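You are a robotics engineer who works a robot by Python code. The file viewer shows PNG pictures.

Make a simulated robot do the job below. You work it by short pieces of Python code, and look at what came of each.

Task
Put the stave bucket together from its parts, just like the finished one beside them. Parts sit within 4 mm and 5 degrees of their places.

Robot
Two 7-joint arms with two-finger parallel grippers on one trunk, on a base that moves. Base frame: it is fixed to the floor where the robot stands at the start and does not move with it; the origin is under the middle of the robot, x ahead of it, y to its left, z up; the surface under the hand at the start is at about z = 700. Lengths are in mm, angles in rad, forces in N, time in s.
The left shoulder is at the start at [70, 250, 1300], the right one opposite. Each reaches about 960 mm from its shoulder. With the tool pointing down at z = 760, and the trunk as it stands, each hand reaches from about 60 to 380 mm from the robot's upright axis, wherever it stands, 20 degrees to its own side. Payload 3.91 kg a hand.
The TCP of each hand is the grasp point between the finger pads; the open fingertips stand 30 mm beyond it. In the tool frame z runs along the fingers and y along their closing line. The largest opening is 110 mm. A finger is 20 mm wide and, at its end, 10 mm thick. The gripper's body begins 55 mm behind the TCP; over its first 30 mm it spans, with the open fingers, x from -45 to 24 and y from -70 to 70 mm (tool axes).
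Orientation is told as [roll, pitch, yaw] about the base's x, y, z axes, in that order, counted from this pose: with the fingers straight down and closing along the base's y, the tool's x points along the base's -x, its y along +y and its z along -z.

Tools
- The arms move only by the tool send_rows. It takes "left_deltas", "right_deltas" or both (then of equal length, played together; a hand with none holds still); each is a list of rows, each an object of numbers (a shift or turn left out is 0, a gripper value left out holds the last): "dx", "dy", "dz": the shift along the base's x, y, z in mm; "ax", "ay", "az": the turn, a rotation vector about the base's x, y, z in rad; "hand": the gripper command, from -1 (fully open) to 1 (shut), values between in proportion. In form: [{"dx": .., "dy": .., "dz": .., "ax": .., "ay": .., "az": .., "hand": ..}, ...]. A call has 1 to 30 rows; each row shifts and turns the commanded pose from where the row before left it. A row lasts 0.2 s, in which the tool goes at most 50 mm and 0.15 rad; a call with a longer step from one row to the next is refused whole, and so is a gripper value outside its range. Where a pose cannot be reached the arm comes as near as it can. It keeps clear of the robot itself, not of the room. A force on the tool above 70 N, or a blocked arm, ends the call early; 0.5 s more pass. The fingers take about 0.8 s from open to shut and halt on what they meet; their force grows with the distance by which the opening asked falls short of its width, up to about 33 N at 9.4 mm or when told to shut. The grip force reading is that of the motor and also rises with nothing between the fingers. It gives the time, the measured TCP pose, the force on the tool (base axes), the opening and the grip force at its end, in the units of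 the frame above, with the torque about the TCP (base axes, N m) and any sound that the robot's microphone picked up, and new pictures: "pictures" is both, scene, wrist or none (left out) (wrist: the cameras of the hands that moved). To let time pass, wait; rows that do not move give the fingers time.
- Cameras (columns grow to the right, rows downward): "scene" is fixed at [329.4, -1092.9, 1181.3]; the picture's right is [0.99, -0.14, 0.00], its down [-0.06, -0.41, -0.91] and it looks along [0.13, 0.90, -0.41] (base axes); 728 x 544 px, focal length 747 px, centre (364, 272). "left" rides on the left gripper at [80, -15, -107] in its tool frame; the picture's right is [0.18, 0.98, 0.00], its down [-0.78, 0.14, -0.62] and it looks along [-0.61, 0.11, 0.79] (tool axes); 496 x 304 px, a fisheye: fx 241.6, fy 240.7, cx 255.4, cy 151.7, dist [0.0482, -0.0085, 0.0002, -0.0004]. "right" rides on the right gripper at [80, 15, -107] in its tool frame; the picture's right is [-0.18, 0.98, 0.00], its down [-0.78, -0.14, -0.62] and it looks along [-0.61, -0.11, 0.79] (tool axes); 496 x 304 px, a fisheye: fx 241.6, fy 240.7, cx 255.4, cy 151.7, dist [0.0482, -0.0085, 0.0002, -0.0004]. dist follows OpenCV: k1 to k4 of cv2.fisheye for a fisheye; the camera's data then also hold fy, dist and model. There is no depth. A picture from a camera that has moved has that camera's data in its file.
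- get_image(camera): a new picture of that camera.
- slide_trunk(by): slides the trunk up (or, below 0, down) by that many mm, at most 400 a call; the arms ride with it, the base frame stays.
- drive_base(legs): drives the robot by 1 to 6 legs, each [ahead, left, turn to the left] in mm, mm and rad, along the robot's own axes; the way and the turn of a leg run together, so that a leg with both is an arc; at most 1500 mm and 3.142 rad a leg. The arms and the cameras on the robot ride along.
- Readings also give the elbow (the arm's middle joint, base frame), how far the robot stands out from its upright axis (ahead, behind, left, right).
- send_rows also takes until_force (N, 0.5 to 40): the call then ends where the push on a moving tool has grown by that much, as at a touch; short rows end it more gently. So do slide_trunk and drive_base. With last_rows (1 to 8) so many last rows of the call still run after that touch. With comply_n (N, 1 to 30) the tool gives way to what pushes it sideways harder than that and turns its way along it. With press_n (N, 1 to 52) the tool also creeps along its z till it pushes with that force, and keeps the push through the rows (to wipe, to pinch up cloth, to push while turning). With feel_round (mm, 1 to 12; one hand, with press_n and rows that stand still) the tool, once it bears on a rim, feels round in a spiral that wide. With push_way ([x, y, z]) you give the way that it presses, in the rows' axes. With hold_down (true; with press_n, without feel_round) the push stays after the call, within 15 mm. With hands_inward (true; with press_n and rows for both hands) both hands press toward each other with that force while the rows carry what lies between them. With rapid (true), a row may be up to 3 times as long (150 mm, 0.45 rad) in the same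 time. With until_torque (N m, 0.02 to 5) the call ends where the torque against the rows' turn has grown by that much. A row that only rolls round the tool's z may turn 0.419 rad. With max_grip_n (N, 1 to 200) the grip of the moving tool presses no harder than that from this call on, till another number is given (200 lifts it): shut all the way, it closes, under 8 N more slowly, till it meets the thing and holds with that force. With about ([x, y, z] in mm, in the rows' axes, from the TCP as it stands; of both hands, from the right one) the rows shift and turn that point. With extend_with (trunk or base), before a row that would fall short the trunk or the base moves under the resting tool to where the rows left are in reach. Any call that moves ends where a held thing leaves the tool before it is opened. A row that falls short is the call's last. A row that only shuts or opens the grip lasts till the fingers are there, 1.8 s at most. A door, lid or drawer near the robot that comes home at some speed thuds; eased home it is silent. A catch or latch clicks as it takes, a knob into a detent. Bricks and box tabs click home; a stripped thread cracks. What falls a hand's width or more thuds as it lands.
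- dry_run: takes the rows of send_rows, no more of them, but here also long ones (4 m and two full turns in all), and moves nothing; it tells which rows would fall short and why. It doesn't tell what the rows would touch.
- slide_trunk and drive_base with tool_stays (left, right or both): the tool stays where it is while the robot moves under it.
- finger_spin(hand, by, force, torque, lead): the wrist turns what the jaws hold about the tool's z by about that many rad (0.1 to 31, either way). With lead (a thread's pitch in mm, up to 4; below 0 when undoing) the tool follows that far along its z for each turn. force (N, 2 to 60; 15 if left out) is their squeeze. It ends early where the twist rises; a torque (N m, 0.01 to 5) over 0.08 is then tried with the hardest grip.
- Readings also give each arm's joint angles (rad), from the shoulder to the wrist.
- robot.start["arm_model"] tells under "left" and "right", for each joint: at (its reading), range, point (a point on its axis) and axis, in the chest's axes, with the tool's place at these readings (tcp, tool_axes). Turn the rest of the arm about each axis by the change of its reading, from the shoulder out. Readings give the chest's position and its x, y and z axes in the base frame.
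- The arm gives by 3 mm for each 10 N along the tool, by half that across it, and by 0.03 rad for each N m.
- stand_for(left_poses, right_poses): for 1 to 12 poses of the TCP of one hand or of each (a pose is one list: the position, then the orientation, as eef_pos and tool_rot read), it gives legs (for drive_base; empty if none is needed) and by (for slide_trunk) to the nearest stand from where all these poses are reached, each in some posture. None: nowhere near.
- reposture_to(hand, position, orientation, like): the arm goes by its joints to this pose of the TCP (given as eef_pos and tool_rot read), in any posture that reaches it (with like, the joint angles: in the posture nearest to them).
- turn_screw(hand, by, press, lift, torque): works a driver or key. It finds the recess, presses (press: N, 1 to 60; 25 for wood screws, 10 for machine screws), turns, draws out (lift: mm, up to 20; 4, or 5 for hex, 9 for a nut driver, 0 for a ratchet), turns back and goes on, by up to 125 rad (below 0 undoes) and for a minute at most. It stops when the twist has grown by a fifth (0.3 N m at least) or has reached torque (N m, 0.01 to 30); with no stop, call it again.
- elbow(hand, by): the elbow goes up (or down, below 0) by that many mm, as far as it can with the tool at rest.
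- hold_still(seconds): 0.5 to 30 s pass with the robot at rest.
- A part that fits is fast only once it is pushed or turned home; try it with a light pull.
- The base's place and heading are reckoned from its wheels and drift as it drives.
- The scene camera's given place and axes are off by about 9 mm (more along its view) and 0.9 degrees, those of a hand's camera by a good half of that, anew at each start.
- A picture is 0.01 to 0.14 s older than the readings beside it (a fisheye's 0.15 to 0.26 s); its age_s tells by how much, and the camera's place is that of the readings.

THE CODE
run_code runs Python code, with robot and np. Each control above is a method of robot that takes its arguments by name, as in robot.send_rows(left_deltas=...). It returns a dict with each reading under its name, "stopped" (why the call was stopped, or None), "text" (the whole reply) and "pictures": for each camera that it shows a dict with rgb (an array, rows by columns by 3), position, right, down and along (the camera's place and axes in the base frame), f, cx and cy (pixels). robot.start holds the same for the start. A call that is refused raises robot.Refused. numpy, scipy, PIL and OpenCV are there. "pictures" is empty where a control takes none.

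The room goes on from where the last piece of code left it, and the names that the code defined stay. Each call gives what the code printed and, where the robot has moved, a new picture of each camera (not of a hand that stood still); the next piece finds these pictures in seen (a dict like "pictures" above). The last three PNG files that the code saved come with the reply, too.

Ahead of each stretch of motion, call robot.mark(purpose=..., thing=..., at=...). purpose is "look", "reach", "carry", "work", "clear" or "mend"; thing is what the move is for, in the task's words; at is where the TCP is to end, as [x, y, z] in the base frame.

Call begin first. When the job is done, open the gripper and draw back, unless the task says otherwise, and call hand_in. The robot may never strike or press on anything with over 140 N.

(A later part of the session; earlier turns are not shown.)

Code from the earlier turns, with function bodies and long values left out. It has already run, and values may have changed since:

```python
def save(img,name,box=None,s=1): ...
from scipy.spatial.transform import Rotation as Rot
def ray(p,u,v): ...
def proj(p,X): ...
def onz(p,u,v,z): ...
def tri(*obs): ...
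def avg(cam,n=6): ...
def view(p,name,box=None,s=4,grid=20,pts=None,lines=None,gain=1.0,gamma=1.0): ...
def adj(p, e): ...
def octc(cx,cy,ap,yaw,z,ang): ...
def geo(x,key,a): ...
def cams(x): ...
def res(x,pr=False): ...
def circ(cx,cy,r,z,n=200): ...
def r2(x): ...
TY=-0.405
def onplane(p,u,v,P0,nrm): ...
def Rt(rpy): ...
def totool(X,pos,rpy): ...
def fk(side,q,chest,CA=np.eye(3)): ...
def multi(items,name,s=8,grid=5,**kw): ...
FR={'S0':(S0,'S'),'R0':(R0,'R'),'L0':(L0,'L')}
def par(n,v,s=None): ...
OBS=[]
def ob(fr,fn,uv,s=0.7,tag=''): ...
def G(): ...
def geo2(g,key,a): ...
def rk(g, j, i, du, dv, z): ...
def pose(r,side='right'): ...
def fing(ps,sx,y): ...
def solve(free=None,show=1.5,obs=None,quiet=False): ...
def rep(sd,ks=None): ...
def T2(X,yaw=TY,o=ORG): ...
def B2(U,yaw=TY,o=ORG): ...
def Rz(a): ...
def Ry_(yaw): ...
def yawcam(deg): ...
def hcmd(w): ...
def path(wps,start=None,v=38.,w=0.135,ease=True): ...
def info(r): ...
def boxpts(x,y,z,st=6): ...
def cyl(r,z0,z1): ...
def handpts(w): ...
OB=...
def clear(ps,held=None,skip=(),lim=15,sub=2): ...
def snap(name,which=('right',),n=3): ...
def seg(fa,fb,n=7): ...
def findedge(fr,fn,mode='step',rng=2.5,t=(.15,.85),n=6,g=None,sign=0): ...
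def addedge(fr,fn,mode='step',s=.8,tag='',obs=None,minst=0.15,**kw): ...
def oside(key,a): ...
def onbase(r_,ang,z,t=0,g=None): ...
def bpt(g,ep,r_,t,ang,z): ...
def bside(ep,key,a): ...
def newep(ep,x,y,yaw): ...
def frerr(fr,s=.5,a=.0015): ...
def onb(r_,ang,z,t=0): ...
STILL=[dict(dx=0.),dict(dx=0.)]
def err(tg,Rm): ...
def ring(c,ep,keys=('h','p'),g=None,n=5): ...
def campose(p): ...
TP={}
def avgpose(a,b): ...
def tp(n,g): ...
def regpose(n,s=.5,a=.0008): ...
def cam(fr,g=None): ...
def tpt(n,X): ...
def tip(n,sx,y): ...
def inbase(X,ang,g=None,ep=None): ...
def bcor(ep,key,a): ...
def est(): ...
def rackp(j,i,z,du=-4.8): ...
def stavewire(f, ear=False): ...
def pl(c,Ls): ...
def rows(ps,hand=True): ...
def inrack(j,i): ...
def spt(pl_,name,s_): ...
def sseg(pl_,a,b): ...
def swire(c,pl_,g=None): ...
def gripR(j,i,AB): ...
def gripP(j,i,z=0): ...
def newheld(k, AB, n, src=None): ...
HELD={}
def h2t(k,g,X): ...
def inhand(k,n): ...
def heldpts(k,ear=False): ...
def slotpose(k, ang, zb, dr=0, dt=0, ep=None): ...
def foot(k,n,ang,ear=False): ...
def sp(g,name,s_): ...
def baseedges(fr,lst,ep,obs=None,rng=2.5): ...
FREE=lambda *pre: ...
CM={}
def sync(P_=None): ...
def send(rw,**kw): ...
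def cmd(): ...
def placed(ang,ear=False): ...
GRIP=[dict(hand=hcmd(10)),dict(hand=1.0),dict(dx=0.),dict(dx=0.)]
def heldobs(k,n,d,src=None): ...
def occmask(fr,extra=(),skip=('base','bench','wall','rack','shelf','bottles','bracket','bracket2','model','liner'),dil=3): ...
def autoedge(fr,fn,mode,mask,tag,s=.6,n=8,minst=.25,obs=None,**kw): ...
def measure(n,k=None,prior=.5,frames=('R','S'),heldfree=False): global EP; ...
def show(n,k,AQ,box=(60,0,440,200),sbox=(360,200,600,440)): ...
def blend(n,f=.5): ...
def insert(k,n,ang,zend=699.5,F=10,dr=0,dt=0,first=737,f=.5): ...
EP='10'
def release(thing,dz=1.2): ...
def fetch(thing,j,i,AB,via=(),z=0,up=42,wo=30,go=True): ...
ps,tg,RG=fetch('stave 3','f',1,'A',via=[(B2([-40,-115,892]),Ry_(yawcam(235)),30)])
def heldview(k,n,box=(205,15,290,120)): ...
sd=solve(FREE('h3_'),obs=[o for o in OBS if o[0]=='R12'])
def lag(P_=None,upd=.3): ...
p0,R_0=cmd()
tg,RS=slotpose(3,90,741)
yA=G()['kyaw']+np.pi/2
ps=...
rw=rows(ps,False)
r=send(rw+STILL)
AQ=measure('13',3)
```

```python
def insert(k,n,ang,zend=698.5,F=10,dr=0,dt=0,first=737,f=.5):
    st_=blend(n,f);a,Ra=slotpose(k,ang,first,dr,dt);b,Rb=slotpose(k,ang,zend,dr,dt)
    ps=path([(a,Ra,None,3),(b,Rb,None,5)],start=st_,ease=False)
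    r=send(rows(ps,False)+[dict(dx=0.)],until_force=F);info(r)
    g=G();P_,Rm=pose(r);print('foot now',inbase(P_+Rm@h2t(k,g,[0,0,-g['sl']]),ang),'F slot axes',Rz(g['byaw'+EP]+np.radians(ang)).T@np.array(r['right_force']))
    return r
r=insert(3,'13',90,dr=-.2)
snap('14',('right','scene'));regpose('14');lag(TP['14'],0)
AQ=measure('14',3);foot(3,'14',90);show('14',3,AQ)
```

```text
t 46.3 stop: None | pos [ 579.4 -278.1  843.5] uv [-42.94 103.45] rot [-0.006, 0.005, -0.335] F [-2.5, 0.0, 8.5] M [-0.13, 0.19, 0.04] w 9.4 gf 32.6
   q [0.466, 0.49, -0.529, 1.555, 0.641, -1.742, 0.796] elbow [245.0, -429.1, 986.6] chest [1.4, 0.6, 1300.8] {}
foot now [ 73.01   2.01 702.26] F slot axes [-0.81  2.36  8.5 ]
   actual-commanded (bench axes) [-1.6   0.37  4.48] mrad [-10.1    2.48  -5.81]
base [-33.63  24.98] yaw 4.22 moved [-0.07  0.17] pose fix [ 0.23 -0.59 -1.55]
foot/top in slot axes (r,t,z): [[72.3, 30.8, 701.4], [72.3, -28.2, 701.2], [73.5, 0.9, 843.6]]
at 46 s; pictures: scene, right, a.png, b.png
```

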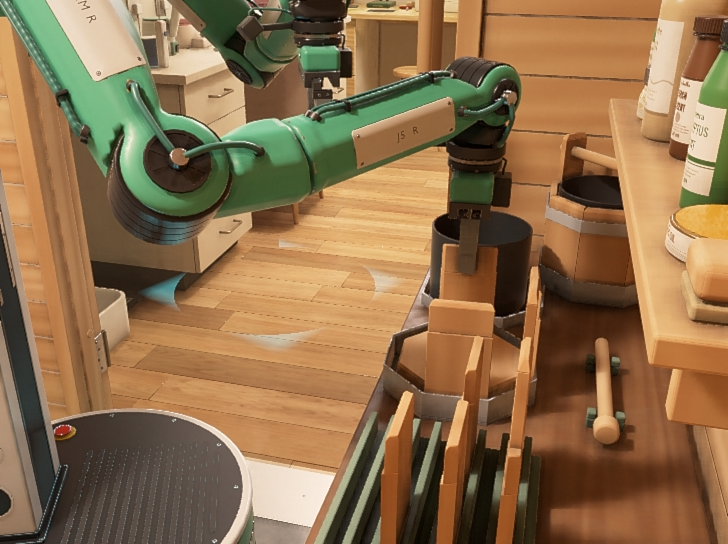

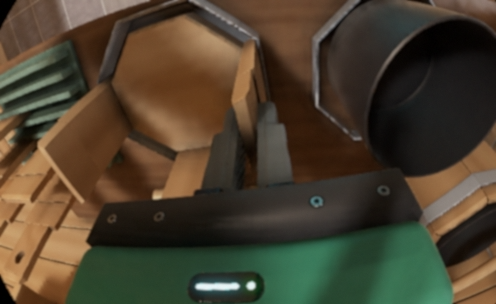

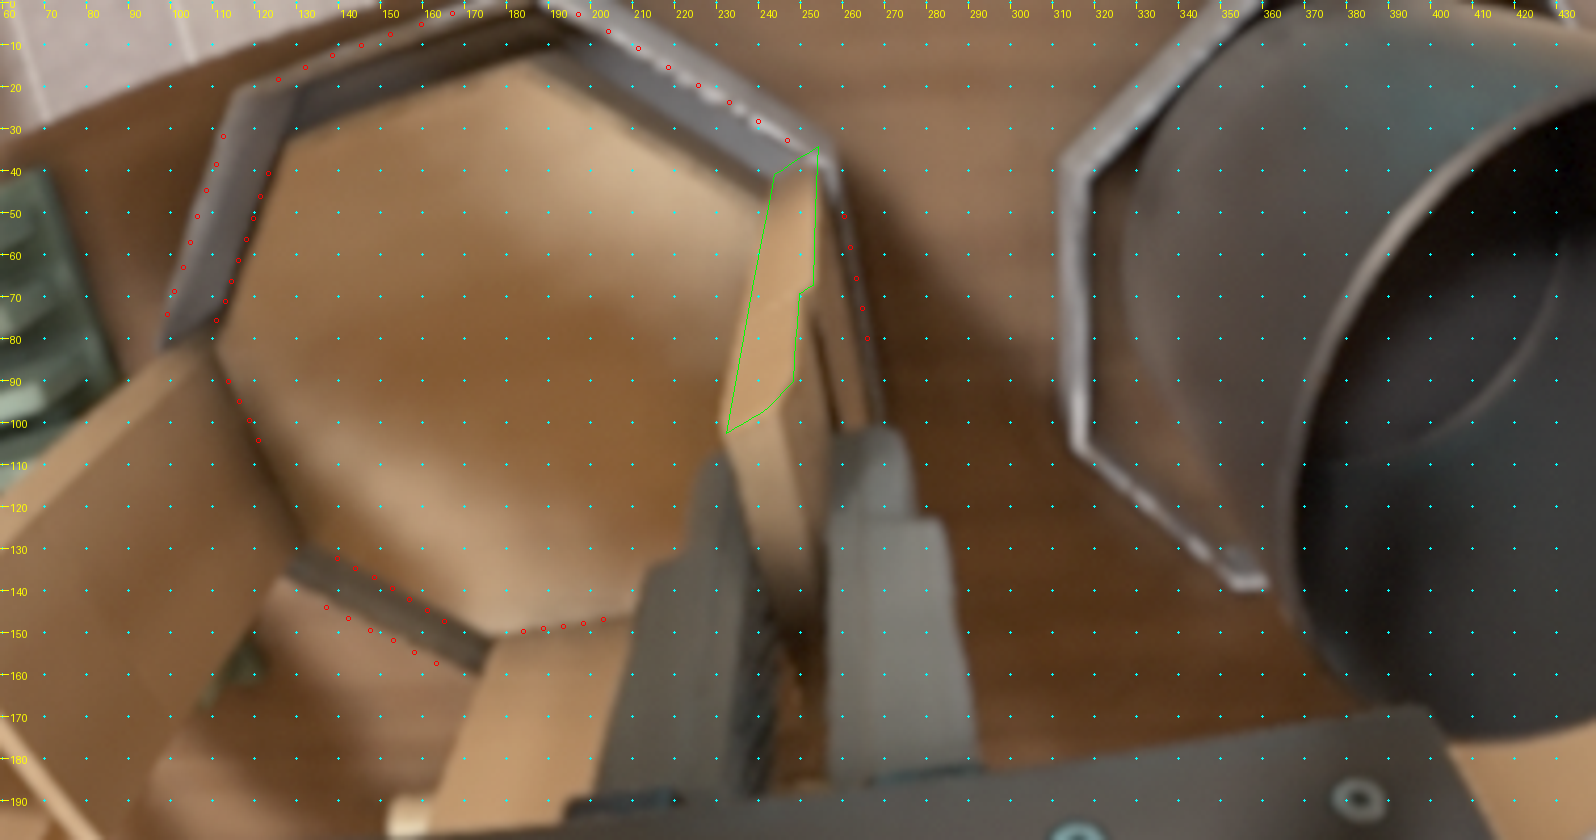

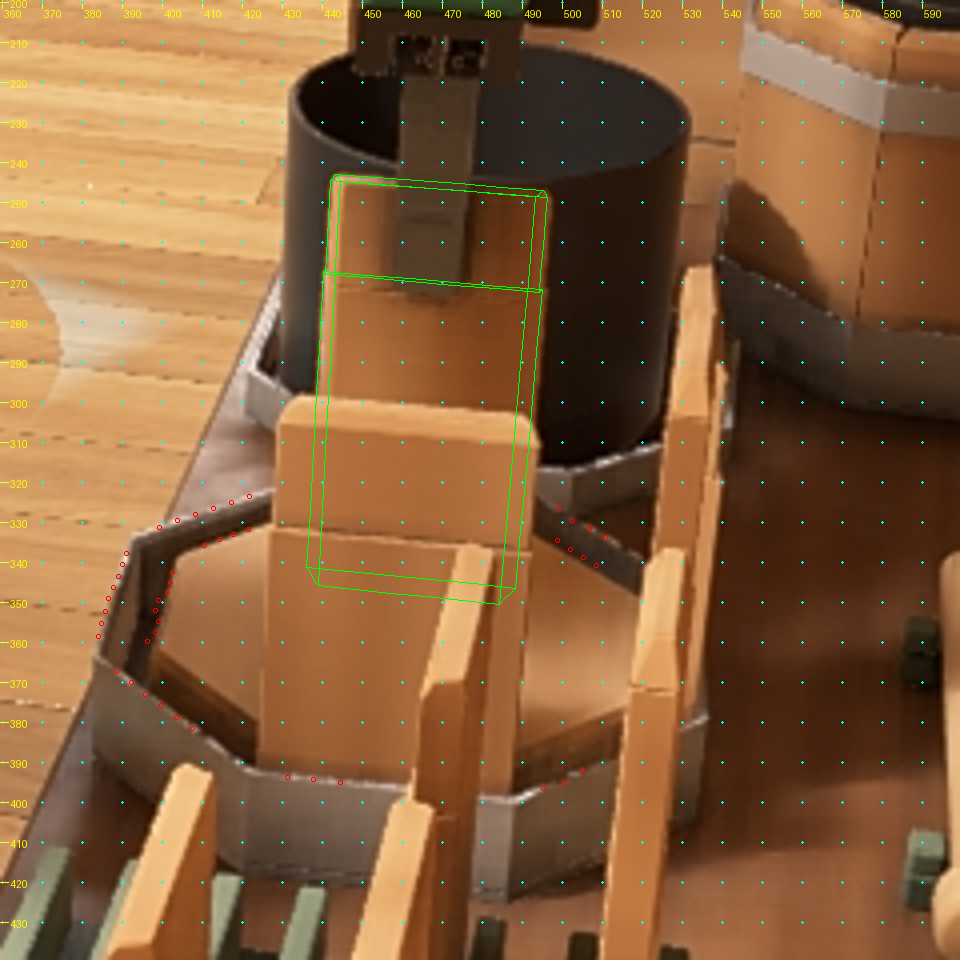

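```python
placed(90)
release('stave 3',dz=2.5)
ps,tg,RG=fetch('stave 4','n',1,'A',via=[(B2([-44,60,896]),Ry_(yawcam(195)),30),(B2([-47,-215,896]),Ry_(yawcam(265)),30)])
robot.mark(purpose='reach',thing='stave 4',at=[float(x) for x in tg])
r=send(rows(ps)+GRIP);info(r);err(tg,RG)
snap('15',('right','scene'));regpose('15');lag(TP['15'])
newheld(4,'A','15',inrack('n',1));heldview(4,'15')
```

```text
rows 17 near: {('fing', 's90'): (4.3, 1), ('fing', 'n1'): (2.4, 17), ('fing', 'n2'): (10.7, 17)}
t 56.8 stop: None | pos [ 431.3 -616.3  847.9] uv [ -45.8  -265.74] rot [-0.003, -0.001, 1.166] F [0.4, -0.6, 0.5] M [0.02, 0.01, 0.02] w 9.5 gf 33.1
   q [-0.031, 1.276, -0.351, 1.562, 1.257, -1.197, -1.068] elbow [84.7, -630.2, 1176.5] chest [2.3, -2.2, 1300.4] {}
   err tool-axes [-0.98 -0.87 -0.36] mrad [ 3.   -0.99  3.97]
   actual-commanded (bench axes) [0.87 0.09 0.18] mrad [ 1.69 -3.41 -3.38]
at 57 s; pictures: scene, right, a.png
```

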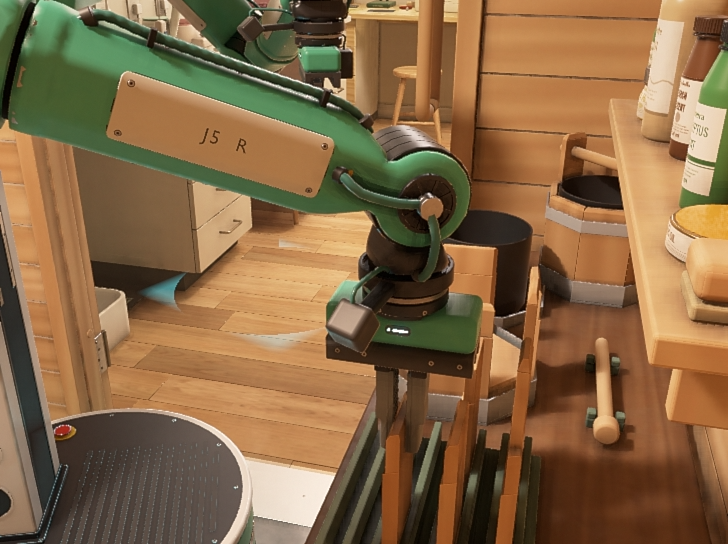

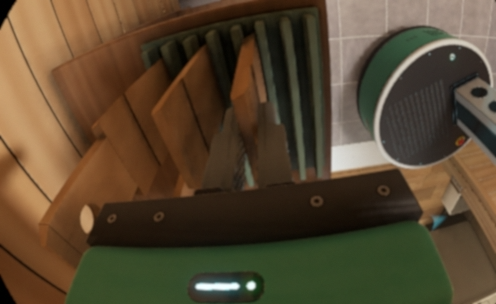

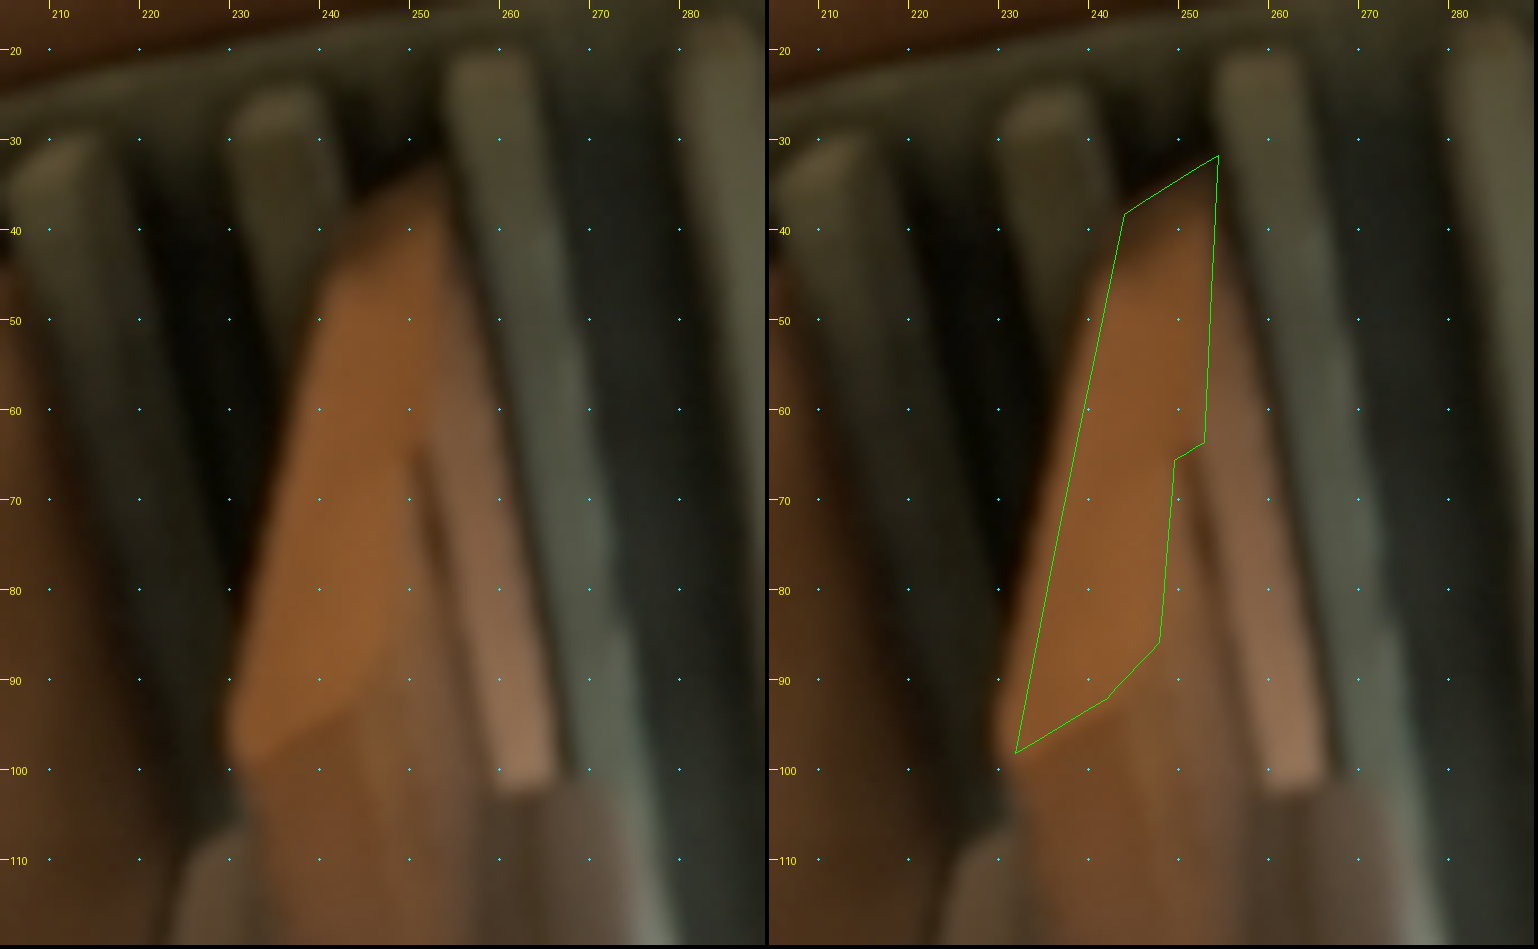

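```python
heldobs(4,'15',{'it':(231.8,99.5),'ot':(242.5,93),'uc':(247.7,86.5),'os':(252.5,63.7),'us':(249.7,65.3),'ob':(253.8,31.5)})
sd=solve(FREE('h4_'),obs=[o for o in OBS if o[0]=='R15']);rep(sd)
del OB['n1']
p0,R_0=cmd();tg,RS=slotpose(4,180,741)
ps=path([(p0+[0,0,20],R_0,None,14),(p0+[0,0,41],R_0,None,22),(B2([-68,-200,891]),Ry_(yA),None,32),(B2([-103,-80,891]),Ry_(yA+.05)),(tg,RS,None,32)],start=(p0,R_0),w=.145)
clear(ps,heldpts(4),lim=25);rw=rows(ps,False)
robot.mark(purpose='carry',thing='stave 4',at=[float(x) for x in slotpose(4,180,702)[0]])
r=send(rw+STILL);info(r)
snap('16',('right','scene'));regpose('16');lag(TP['16'])
AQ=measure('16',4);foot(4,'16',180);show('16',4,AQ)
```

```text
h4_0=-0.0±0.4; h4_1=0.0±0.2; h4_2=-0.2±0.9; h4_3=0.0022±0.0039; h4_4=0.0050±0.0039; h4_5=-0.0006±0.0053
rows 12 near: {('fing', 'n2'): (21.6, 1), ('held', 'bench'): (10.1, 1), ('held', 'rack'): (-16.0, 1), ('held', 'base'): (8.3, 12)}
t 59.7 stop: None | pos [ 480.8 -326.8  885.4] uv [-114.37   19.84] rot [-0.003, -0.009, 1.239] F [-0.2, 0.0, -0.1] M [0.02, 0.0, 0.02] w 9.5 gf 32.9
   q [0.36, 0.859, -0.62, 1.927, 0.904, -1.655, -0.567] elbow [180.0, -544.9, 1054.9] chest [2.6, -1.8, 1300.4] {}
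   actual-commanded (bench axes) [-1.45  0.39  2.65] mrad [ 4.5  -5.11  0.17]
base [-33.25  24.92] yaw 4.25 moved [ 0.33 -0.21] pose fix [-0.46 -0.12 -0.14]
foot/top in slot axes (r,t,z): [[74.8, 28.6, 743.4], [74.7, -30.4, 743.7], [75.5, -0.4, 885.8]]
at 60 s; pictures: scene, right, a.png, b.png
```

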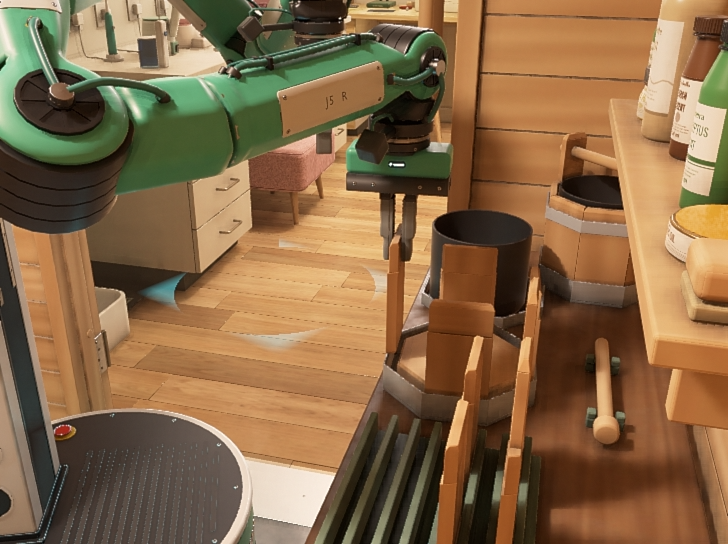

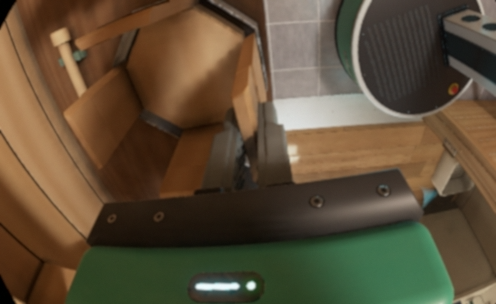

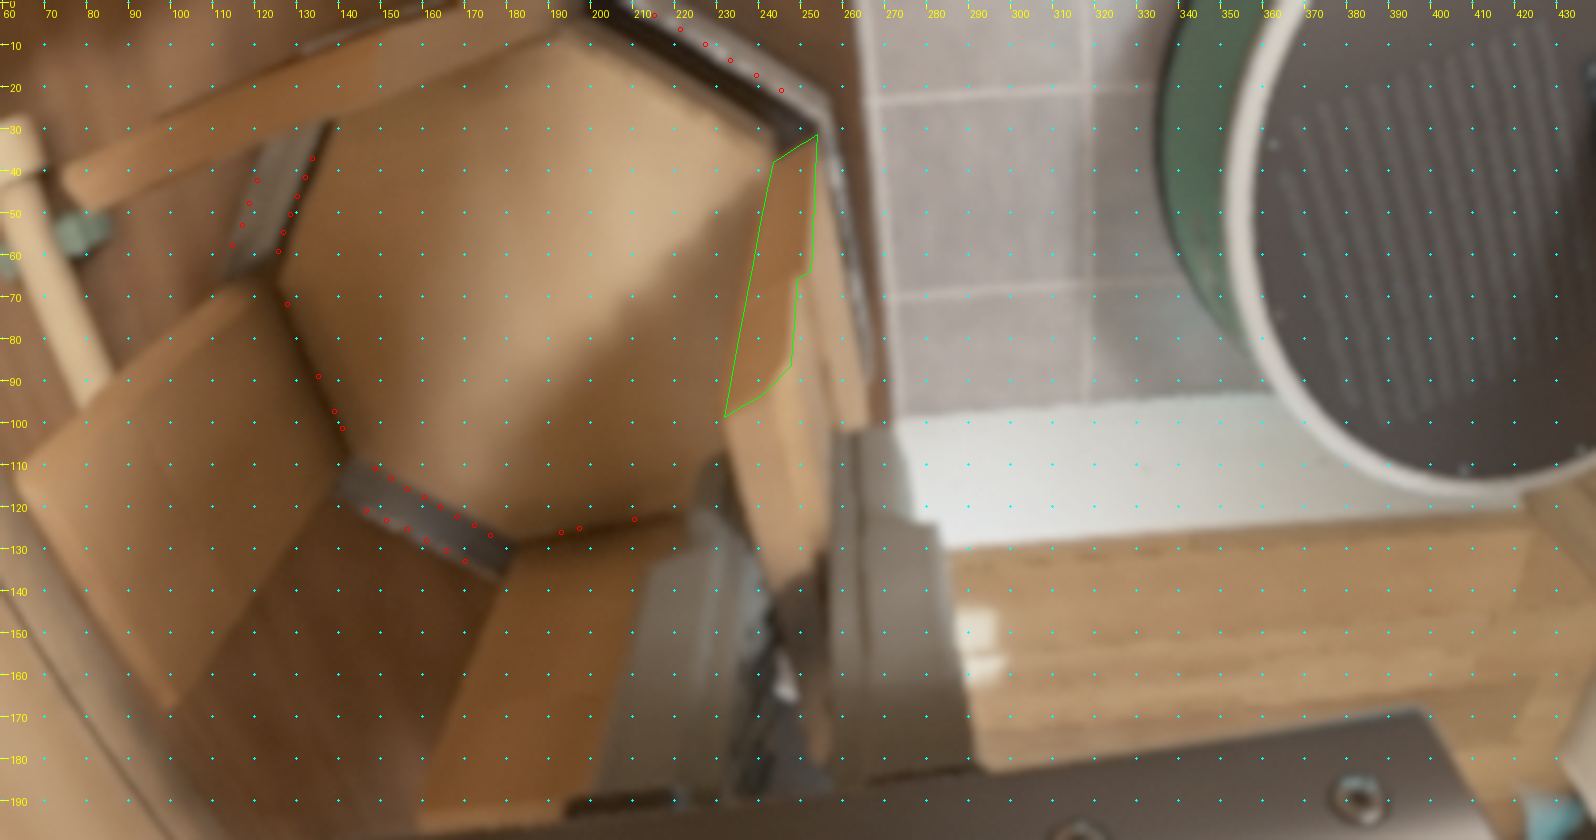

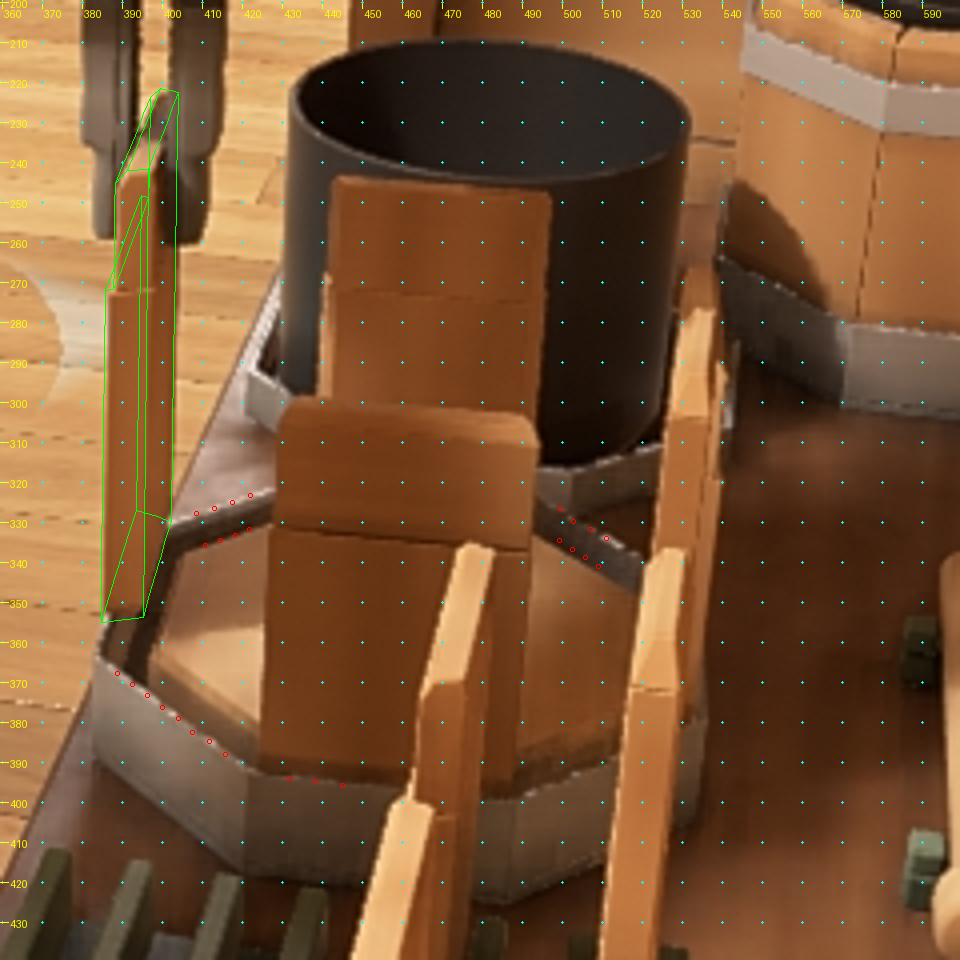

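```python
RIN=72.9
r=insert(4,'16',180,zend=699)
snap('17',('right','scene'));regpose('17');lag(TP['17'],0)
AQ=measure('17',4);foot(4,'17',180);show('17',4,AQ)
view(FR['R15'][0],'c.png',(20,40,200,270),5,grid=10,gamma=.7)
```

```text
t 62.1 stop: None | pos [ 483.9 -327.   842.8] uv [-111.44   20.88] rot [-0.004, -0.002, 1.24] F [0.2, 0.2, 6.6] M [0.08, 0.09, 0.01] w 9.5 gf 33.2
   q [0.333, 0.829, -0.656, 1.845, 0.85, -1.581, -0.6] elbow [177.3, -535.5, 1038.2] chest [1.8, 0.5, 1300.4] {}
foot now [ 72.66  -1.39 700.79] F slot axes [-0.12 -0.25  6.6 ]
   actual-commanded (bench axes) [-0.5   1.08  2.33] mrad [-0.02 -6.81  0.73]
base [-33.22  24.72] yaw 4.24 moved [-0.05 -0.19] pose fix [ 0.06 -0.35  0.  ]
foot/top in slot axes (r,t,z): [[71.8, 28.9, 700.6], [71.9, -30.1, 700.4], [72.5, -0.9, 842.8]]
at 62 s; pictures: scene, right, a.png, b.png, c.png
```

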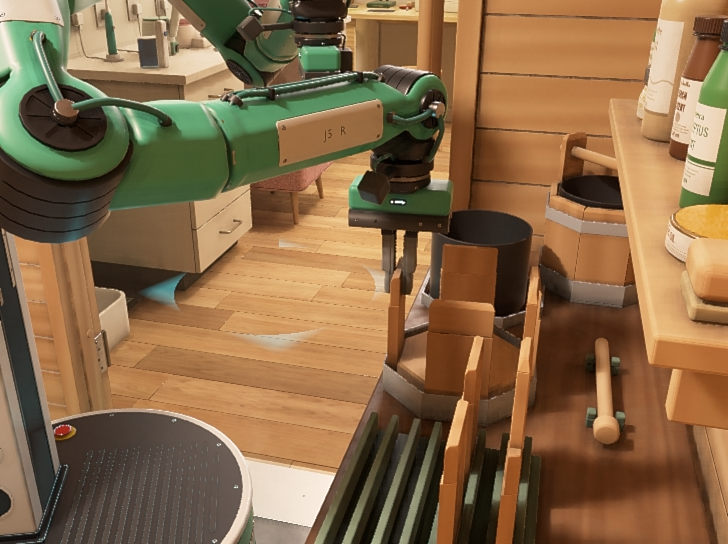

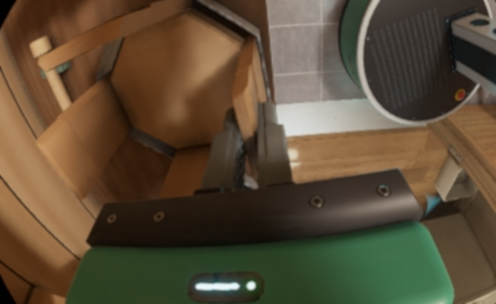

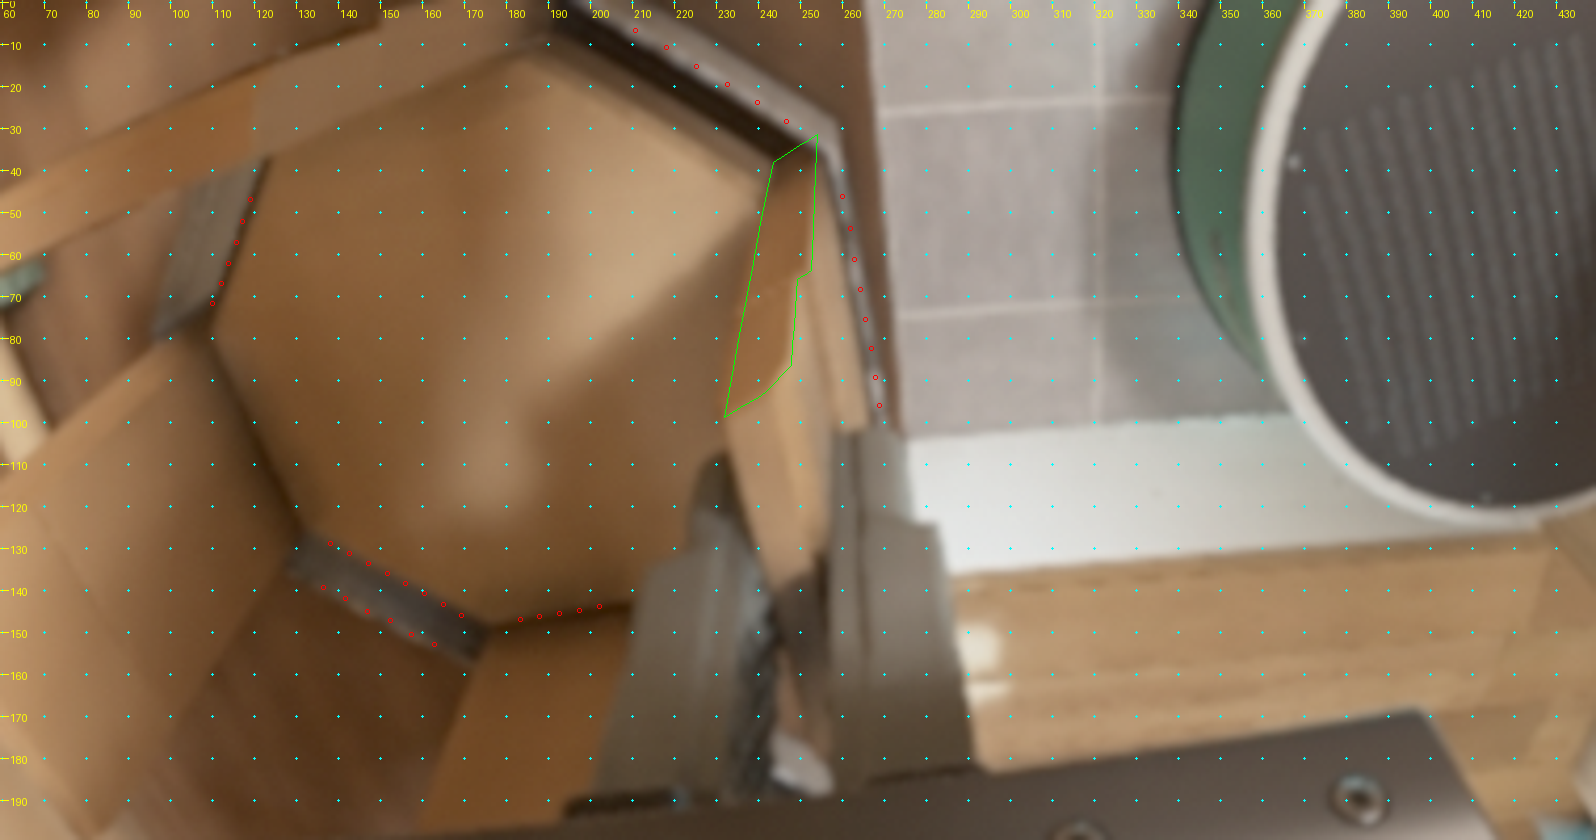

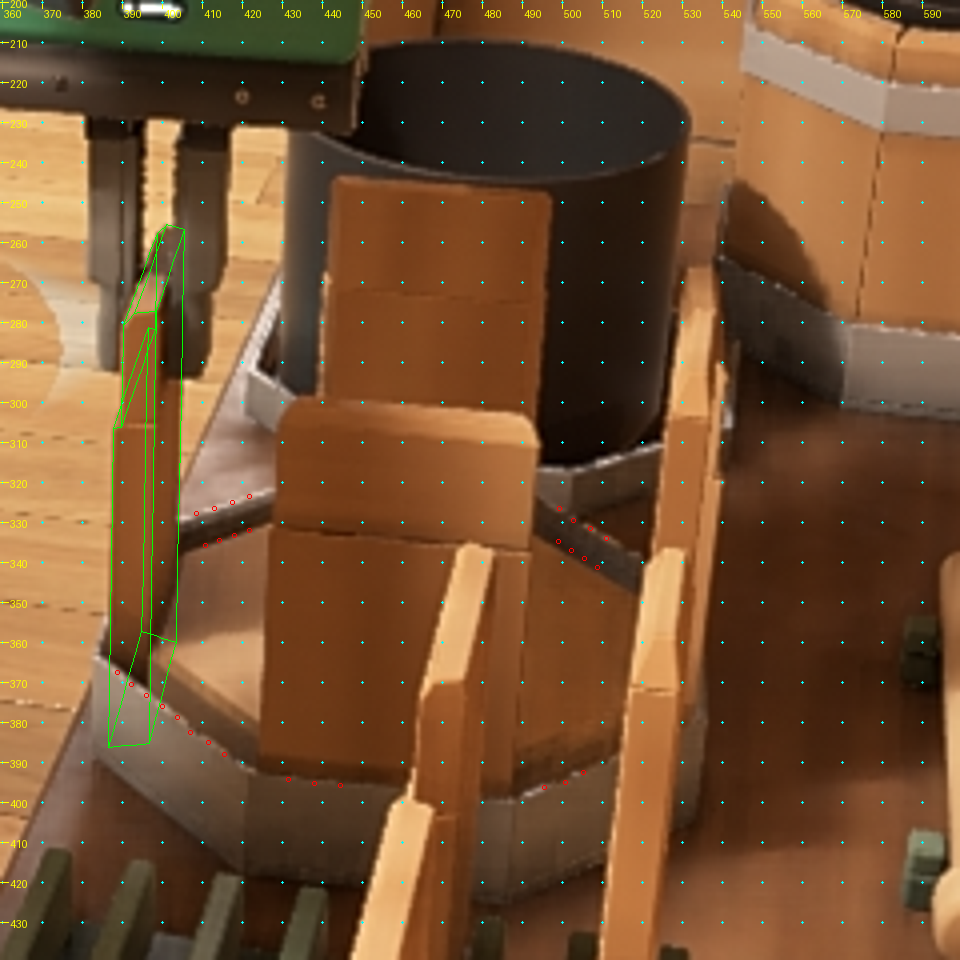

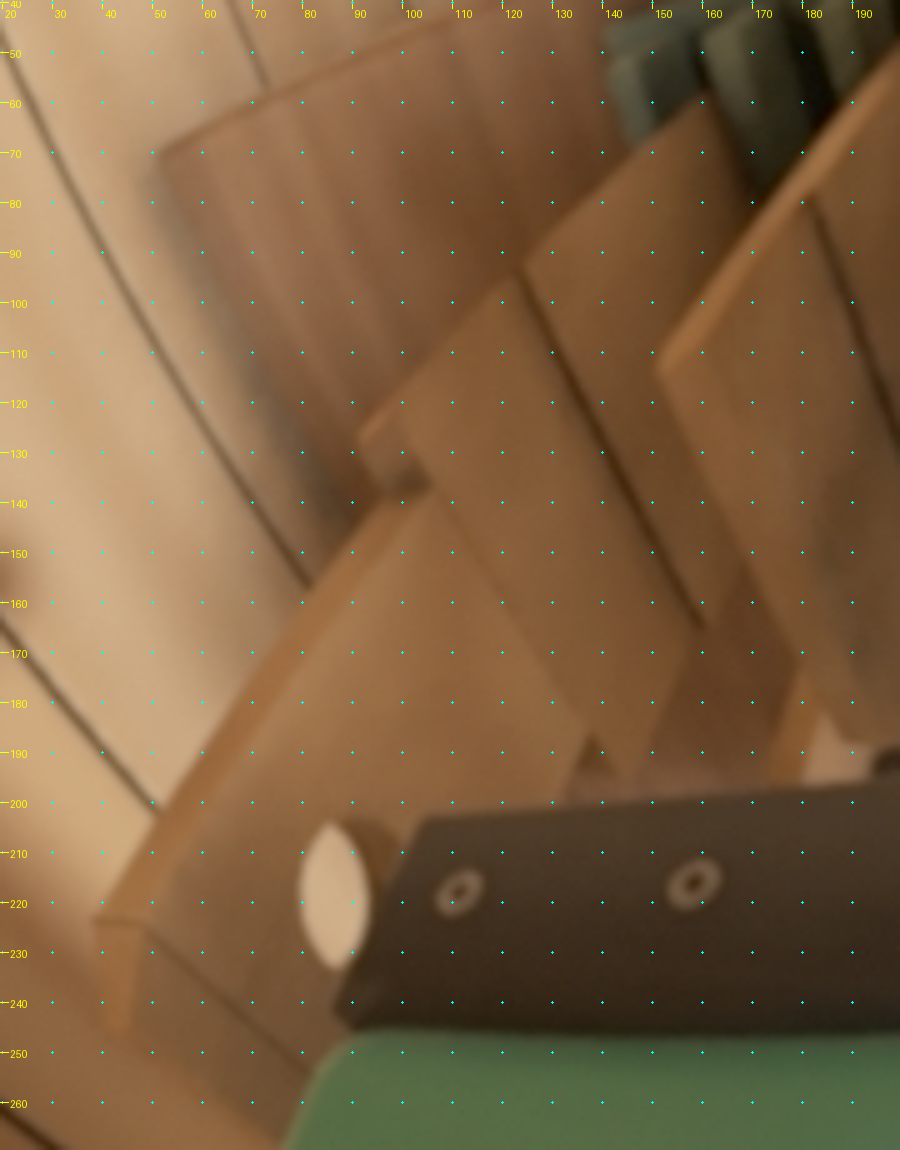

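```python
par('ew',22,2);par('ez1',70,4);par('ez2',80,4);par('et',16,3);par('eo',6,2);par('hz',48,3);par('hr',8.3,1.5)
def ep_(g,name,s_):
    return np.array({'ri':(0,s_*g['ew'],0),'ro':(g['tu'],s_*g['ew'],0),'ki':(0,s_*g['ew'],g['ez1']),'ko':(g['tu'],s_*g['ew'],g['ez1']),'ti':(g['ci'],s_*g['et'],g['ez2']),'to':(g['eo'],s_*g['et'],g['ez2'])}[name],float)
def ept(pl_,name,s_): return lambda g:pl_(g,ep_(g,name,s_))
def hole(pl_,o,n=25): return lambda g:np.array([pl_(g,[o*g['tu'],g['hr']*np.cos(a),g['hz']+g['hr']*np.sin(a)]) for a in np.linspace(0,2*np.pi,n)])
def ewire(c,pl_,g=None):
    g=g or G();nm=['ri','ki','ti','to','ko','ro']
    Ls=[[pl_(g,ep_(g,n,s_)) for n in nm] for s_ in(1,-1)];Ls+=[[a,b] for a,b in zip(Ls[0][1:5],Ls[1][1:5])]
    return pl(c,Ls)+[proj(c,hole(pl_,o)(g)) for o in(0,1)]
f3,n3=inrack('f',3),inrack('n',3)
multi([(FR['R6'][0],(0,140,100,280)),(FR['R6'][0],(0,140,100,280),dict(lines=ewire(cam('R6'),f3)))],'a.png',s=7.5,grid=10,gamma=.8)
multi([(FR['R5'][0],(25,115,125,230)),(FR['R5'][0],(25,115,125,230),dict(lines=ewire(cam('R5'),f3)))],'b.png',s=7.5,grid=10,gamma=.8)
multi([(FR['S10'][0],(505,265,550,385)),(FR['S10'][0],(505,265,550,385),dict(lines=ewire(cam('S10'),f3)+ewire(cam('S10'),n3)))],'c.png',s=10,grid=10,gamma=.8)
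```

```text
at 62 s; pictures: a.png, b.png, c.png
```

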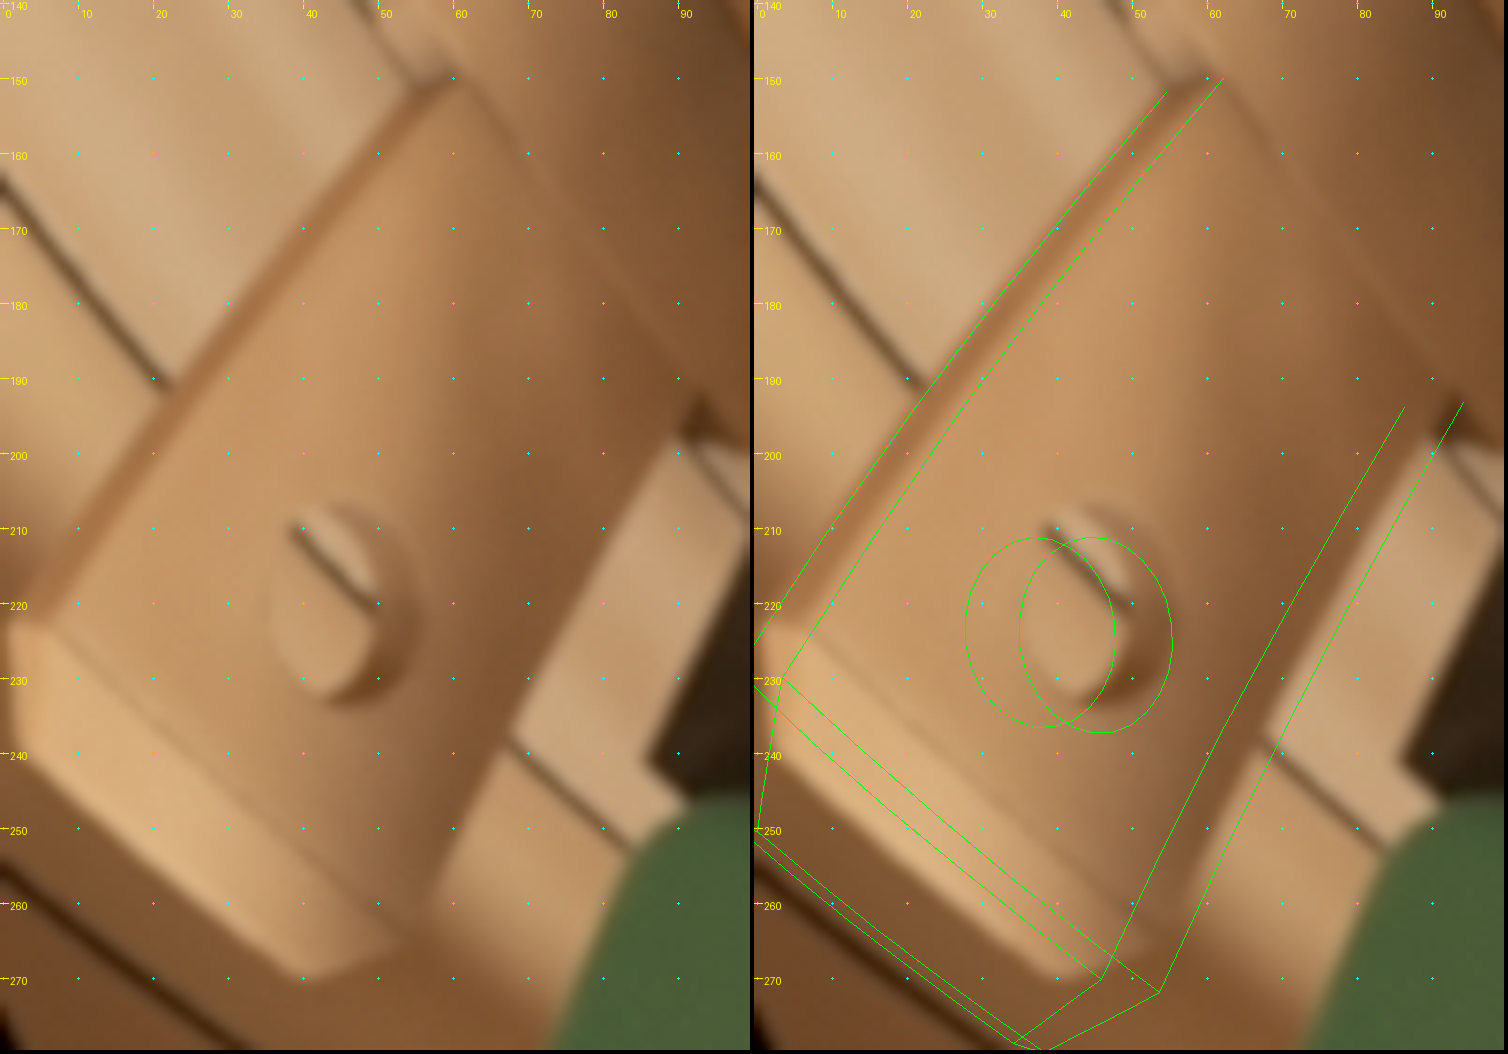

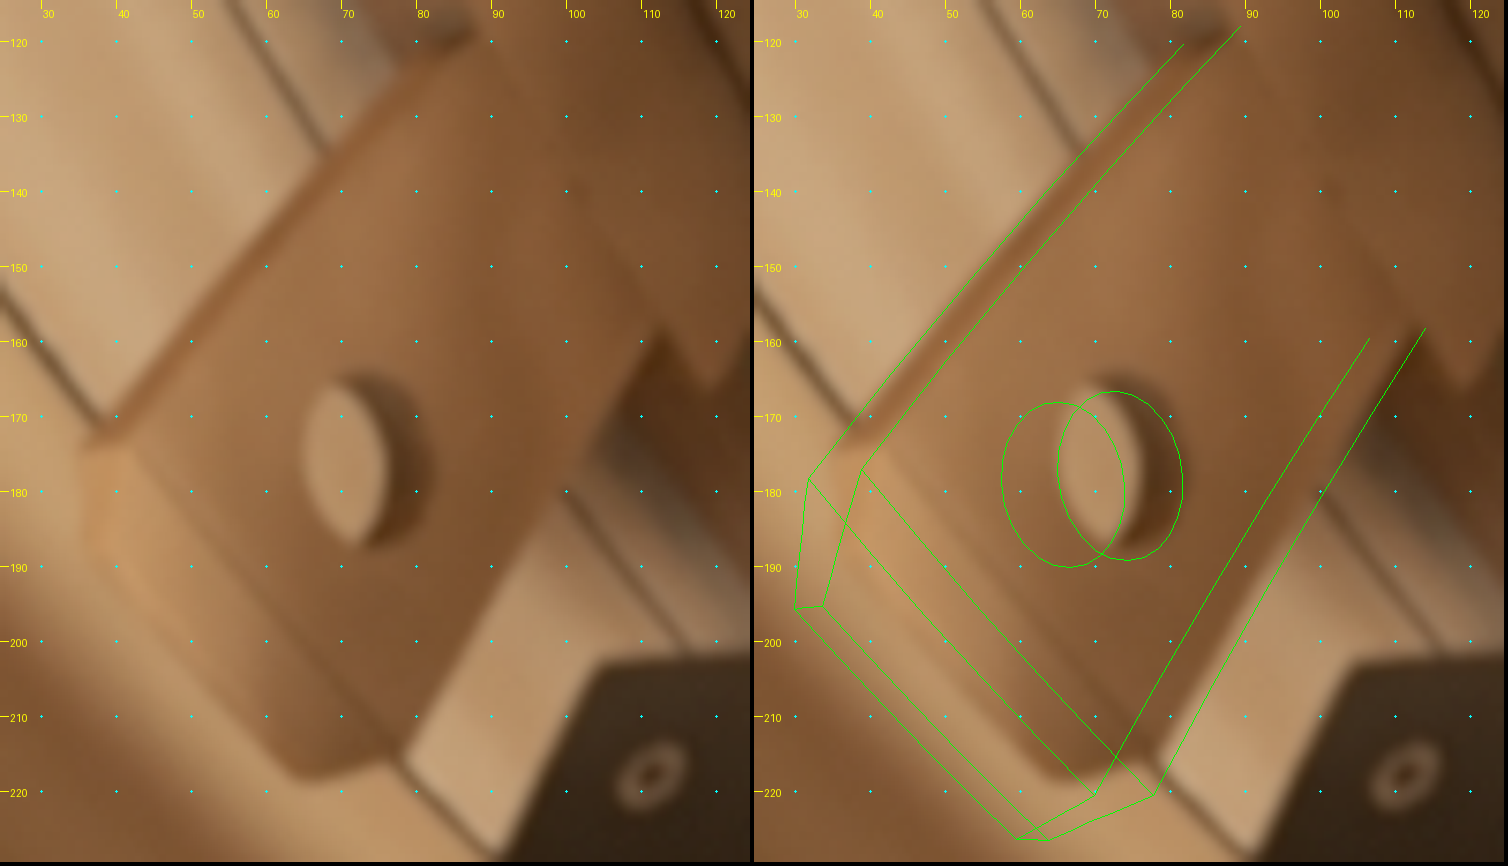

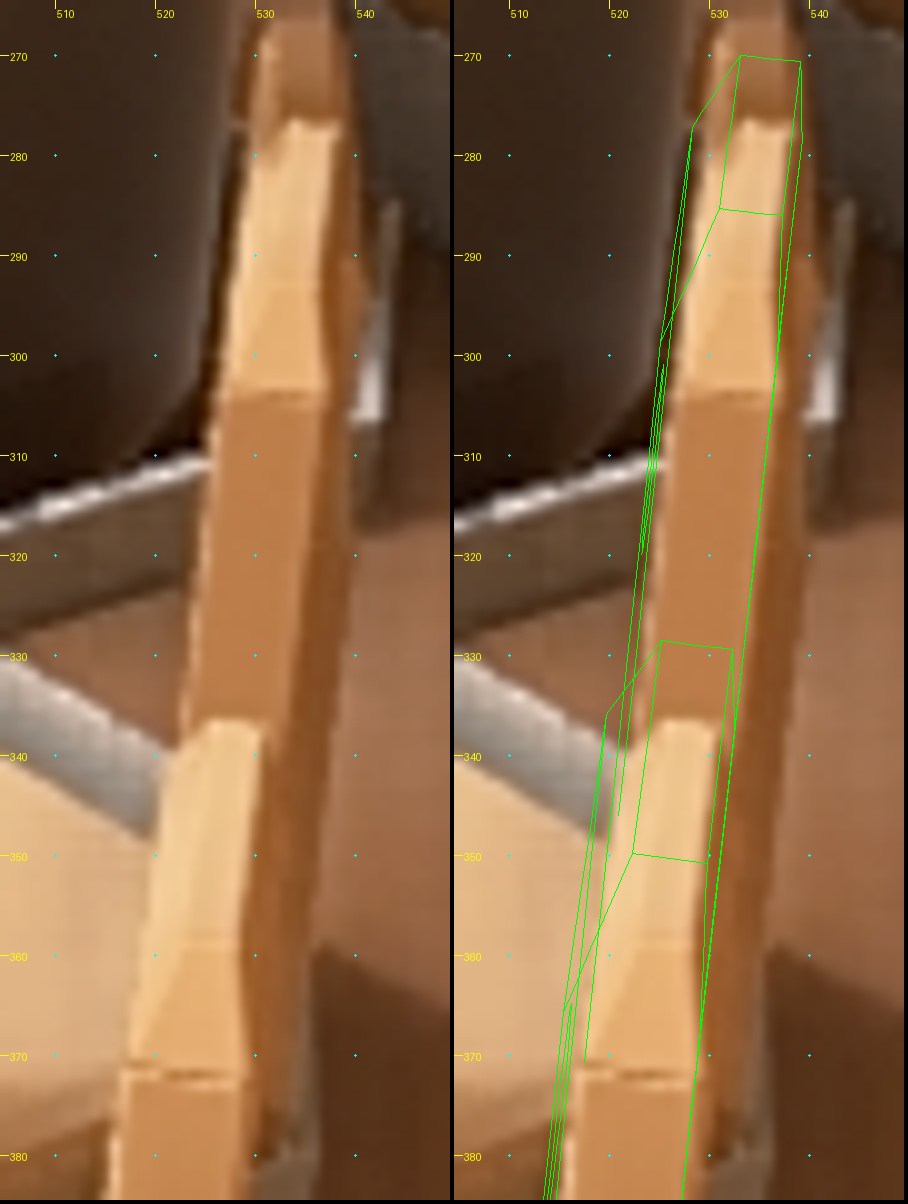

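```python
par('ei',.5,1);par('eu',9,1.5);par('eti',1.5,1.5)
def ep_(g,name,s_):
    return np.array({'ri':(g['ei'],s_*g['ew'],0),'ro':(g['eu'],s_*g['ew'],0),'ki':(g['ei'],s_*g['ew'],g['ez1']),'ko':(g['eu'],s_*g['ew'],g['ez1']),'ti':(g['eti'],s_*g['et'],g['ez2']),'to':(g['eo'],s_*g['et'],g['ez2'])}[name],float)
def hole(pl_,o,n=25): return lambda g:np.array([pl_(g,[g['eu'] if o else g['ei'],g['hr']*np.cos(a),g['hz']+g['hr']*np.sin(a)]) for a in np.linspace(0,2*np.pi,n)])
EO=[]
for fr,p_,d in[('R6',f3,{('ki',1):(.5,222.5),('ko',1):(6,223),('ko',-1):(55.5,264),('to',-1):(41,270.3),('ri',1):(55,151.5),('ro',1):(61,149.5),('ro',-1):(92.5,192)}),
  ('R5',f3,{('ki',1):(35,174),('ko',1):(42,173.5),('ko',-1):(78,216),('to',-1):(65.5,219),('ri',1):(82,120.5),('ro',1):(88,118.5),('ro',-1):(112.5,158.5)}),
  ('R15',n3,{('ki',1):(38,223.5),('ko',1):(48,224),('ri',1):(96,139),('ro',1):(106,137),('ro',-1):(137.5,186.5)}),
  ('S10',f3,{('ki',1):(537,303.7),('ko',1):(527,303.3),('ti',-1):(538.3,276.7),('to',-1):(532.5,276.3),('ti',1):(536.3,293)}),
  ('S10',n3,{('ki',1):(529,371.8),('ko',1):(517,371.2),('ti',-1):(531,336.7),('to',-1):(524.5,336.3),('ti',1):(528.3,358.3)})]:
    for (nm,s_),uv in d.items(): EO.append((fr,ept(p_,nm,s_),np.array(uv,float),.8,nm))
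EO+=[('R6',hole(f3,1),np.array([(46,207),(36,219),(46,234),(56,221),(39,210),(53,211),(53,231),(38.5,229)],float),1.,'hole'),('R5',hole(f3,1),np.array([(73,164.3),(65,175),(73.5,187.7),(82,177),(67.5,167),(79.5,168),(80,184.5),(67.5,184)],float),1.,'hole'),
 ('R5',hole(f3,0),np.array([(76,176),(73.5,168.5),(75,184)],float),1.,'holei'),('R6',hole(f3,0),np.array([(49.5,222),(48,213),(47.5,230)],float),1.,'holei')]
sd=solve(['ew','ez1','ez2','et','eo','ei','eu','eti','hz','hr','duf3','dvf3','dun3','dvn3'],obs=EO);rep(sd);print(G()['kz'],G()['tu'])
multi([(FR['R5'][0],(25,115,125,230),dict(lines=ewire(cam('R5'),f3))),(FR['R15'][0],(25,120,150,260),dict(lines=ewire(cam('R15'),n3)))],'b.png',s=6.5,grid=10,gamma=.8)
```

```text
off R6 ko [-0.95  1.93]
dun3=0.2±0.4; dvn3=-0.3±0.3; duf3=0.1±0.4; dvf3=-0.1±0.2; ew=21.9±0.2; ez1=65.8±0.2; ez2=74.0±0.3; et=15.4±0.4; eo=5.8±0.5; hz=45.2±0.3; hr=8.7±0.2; ei=-0.1±0.4; eu=8.1±0.4; eti=1.3±0.4
847.5407405976156 9.48623215216295
at 62 s; pictures: b.png
```

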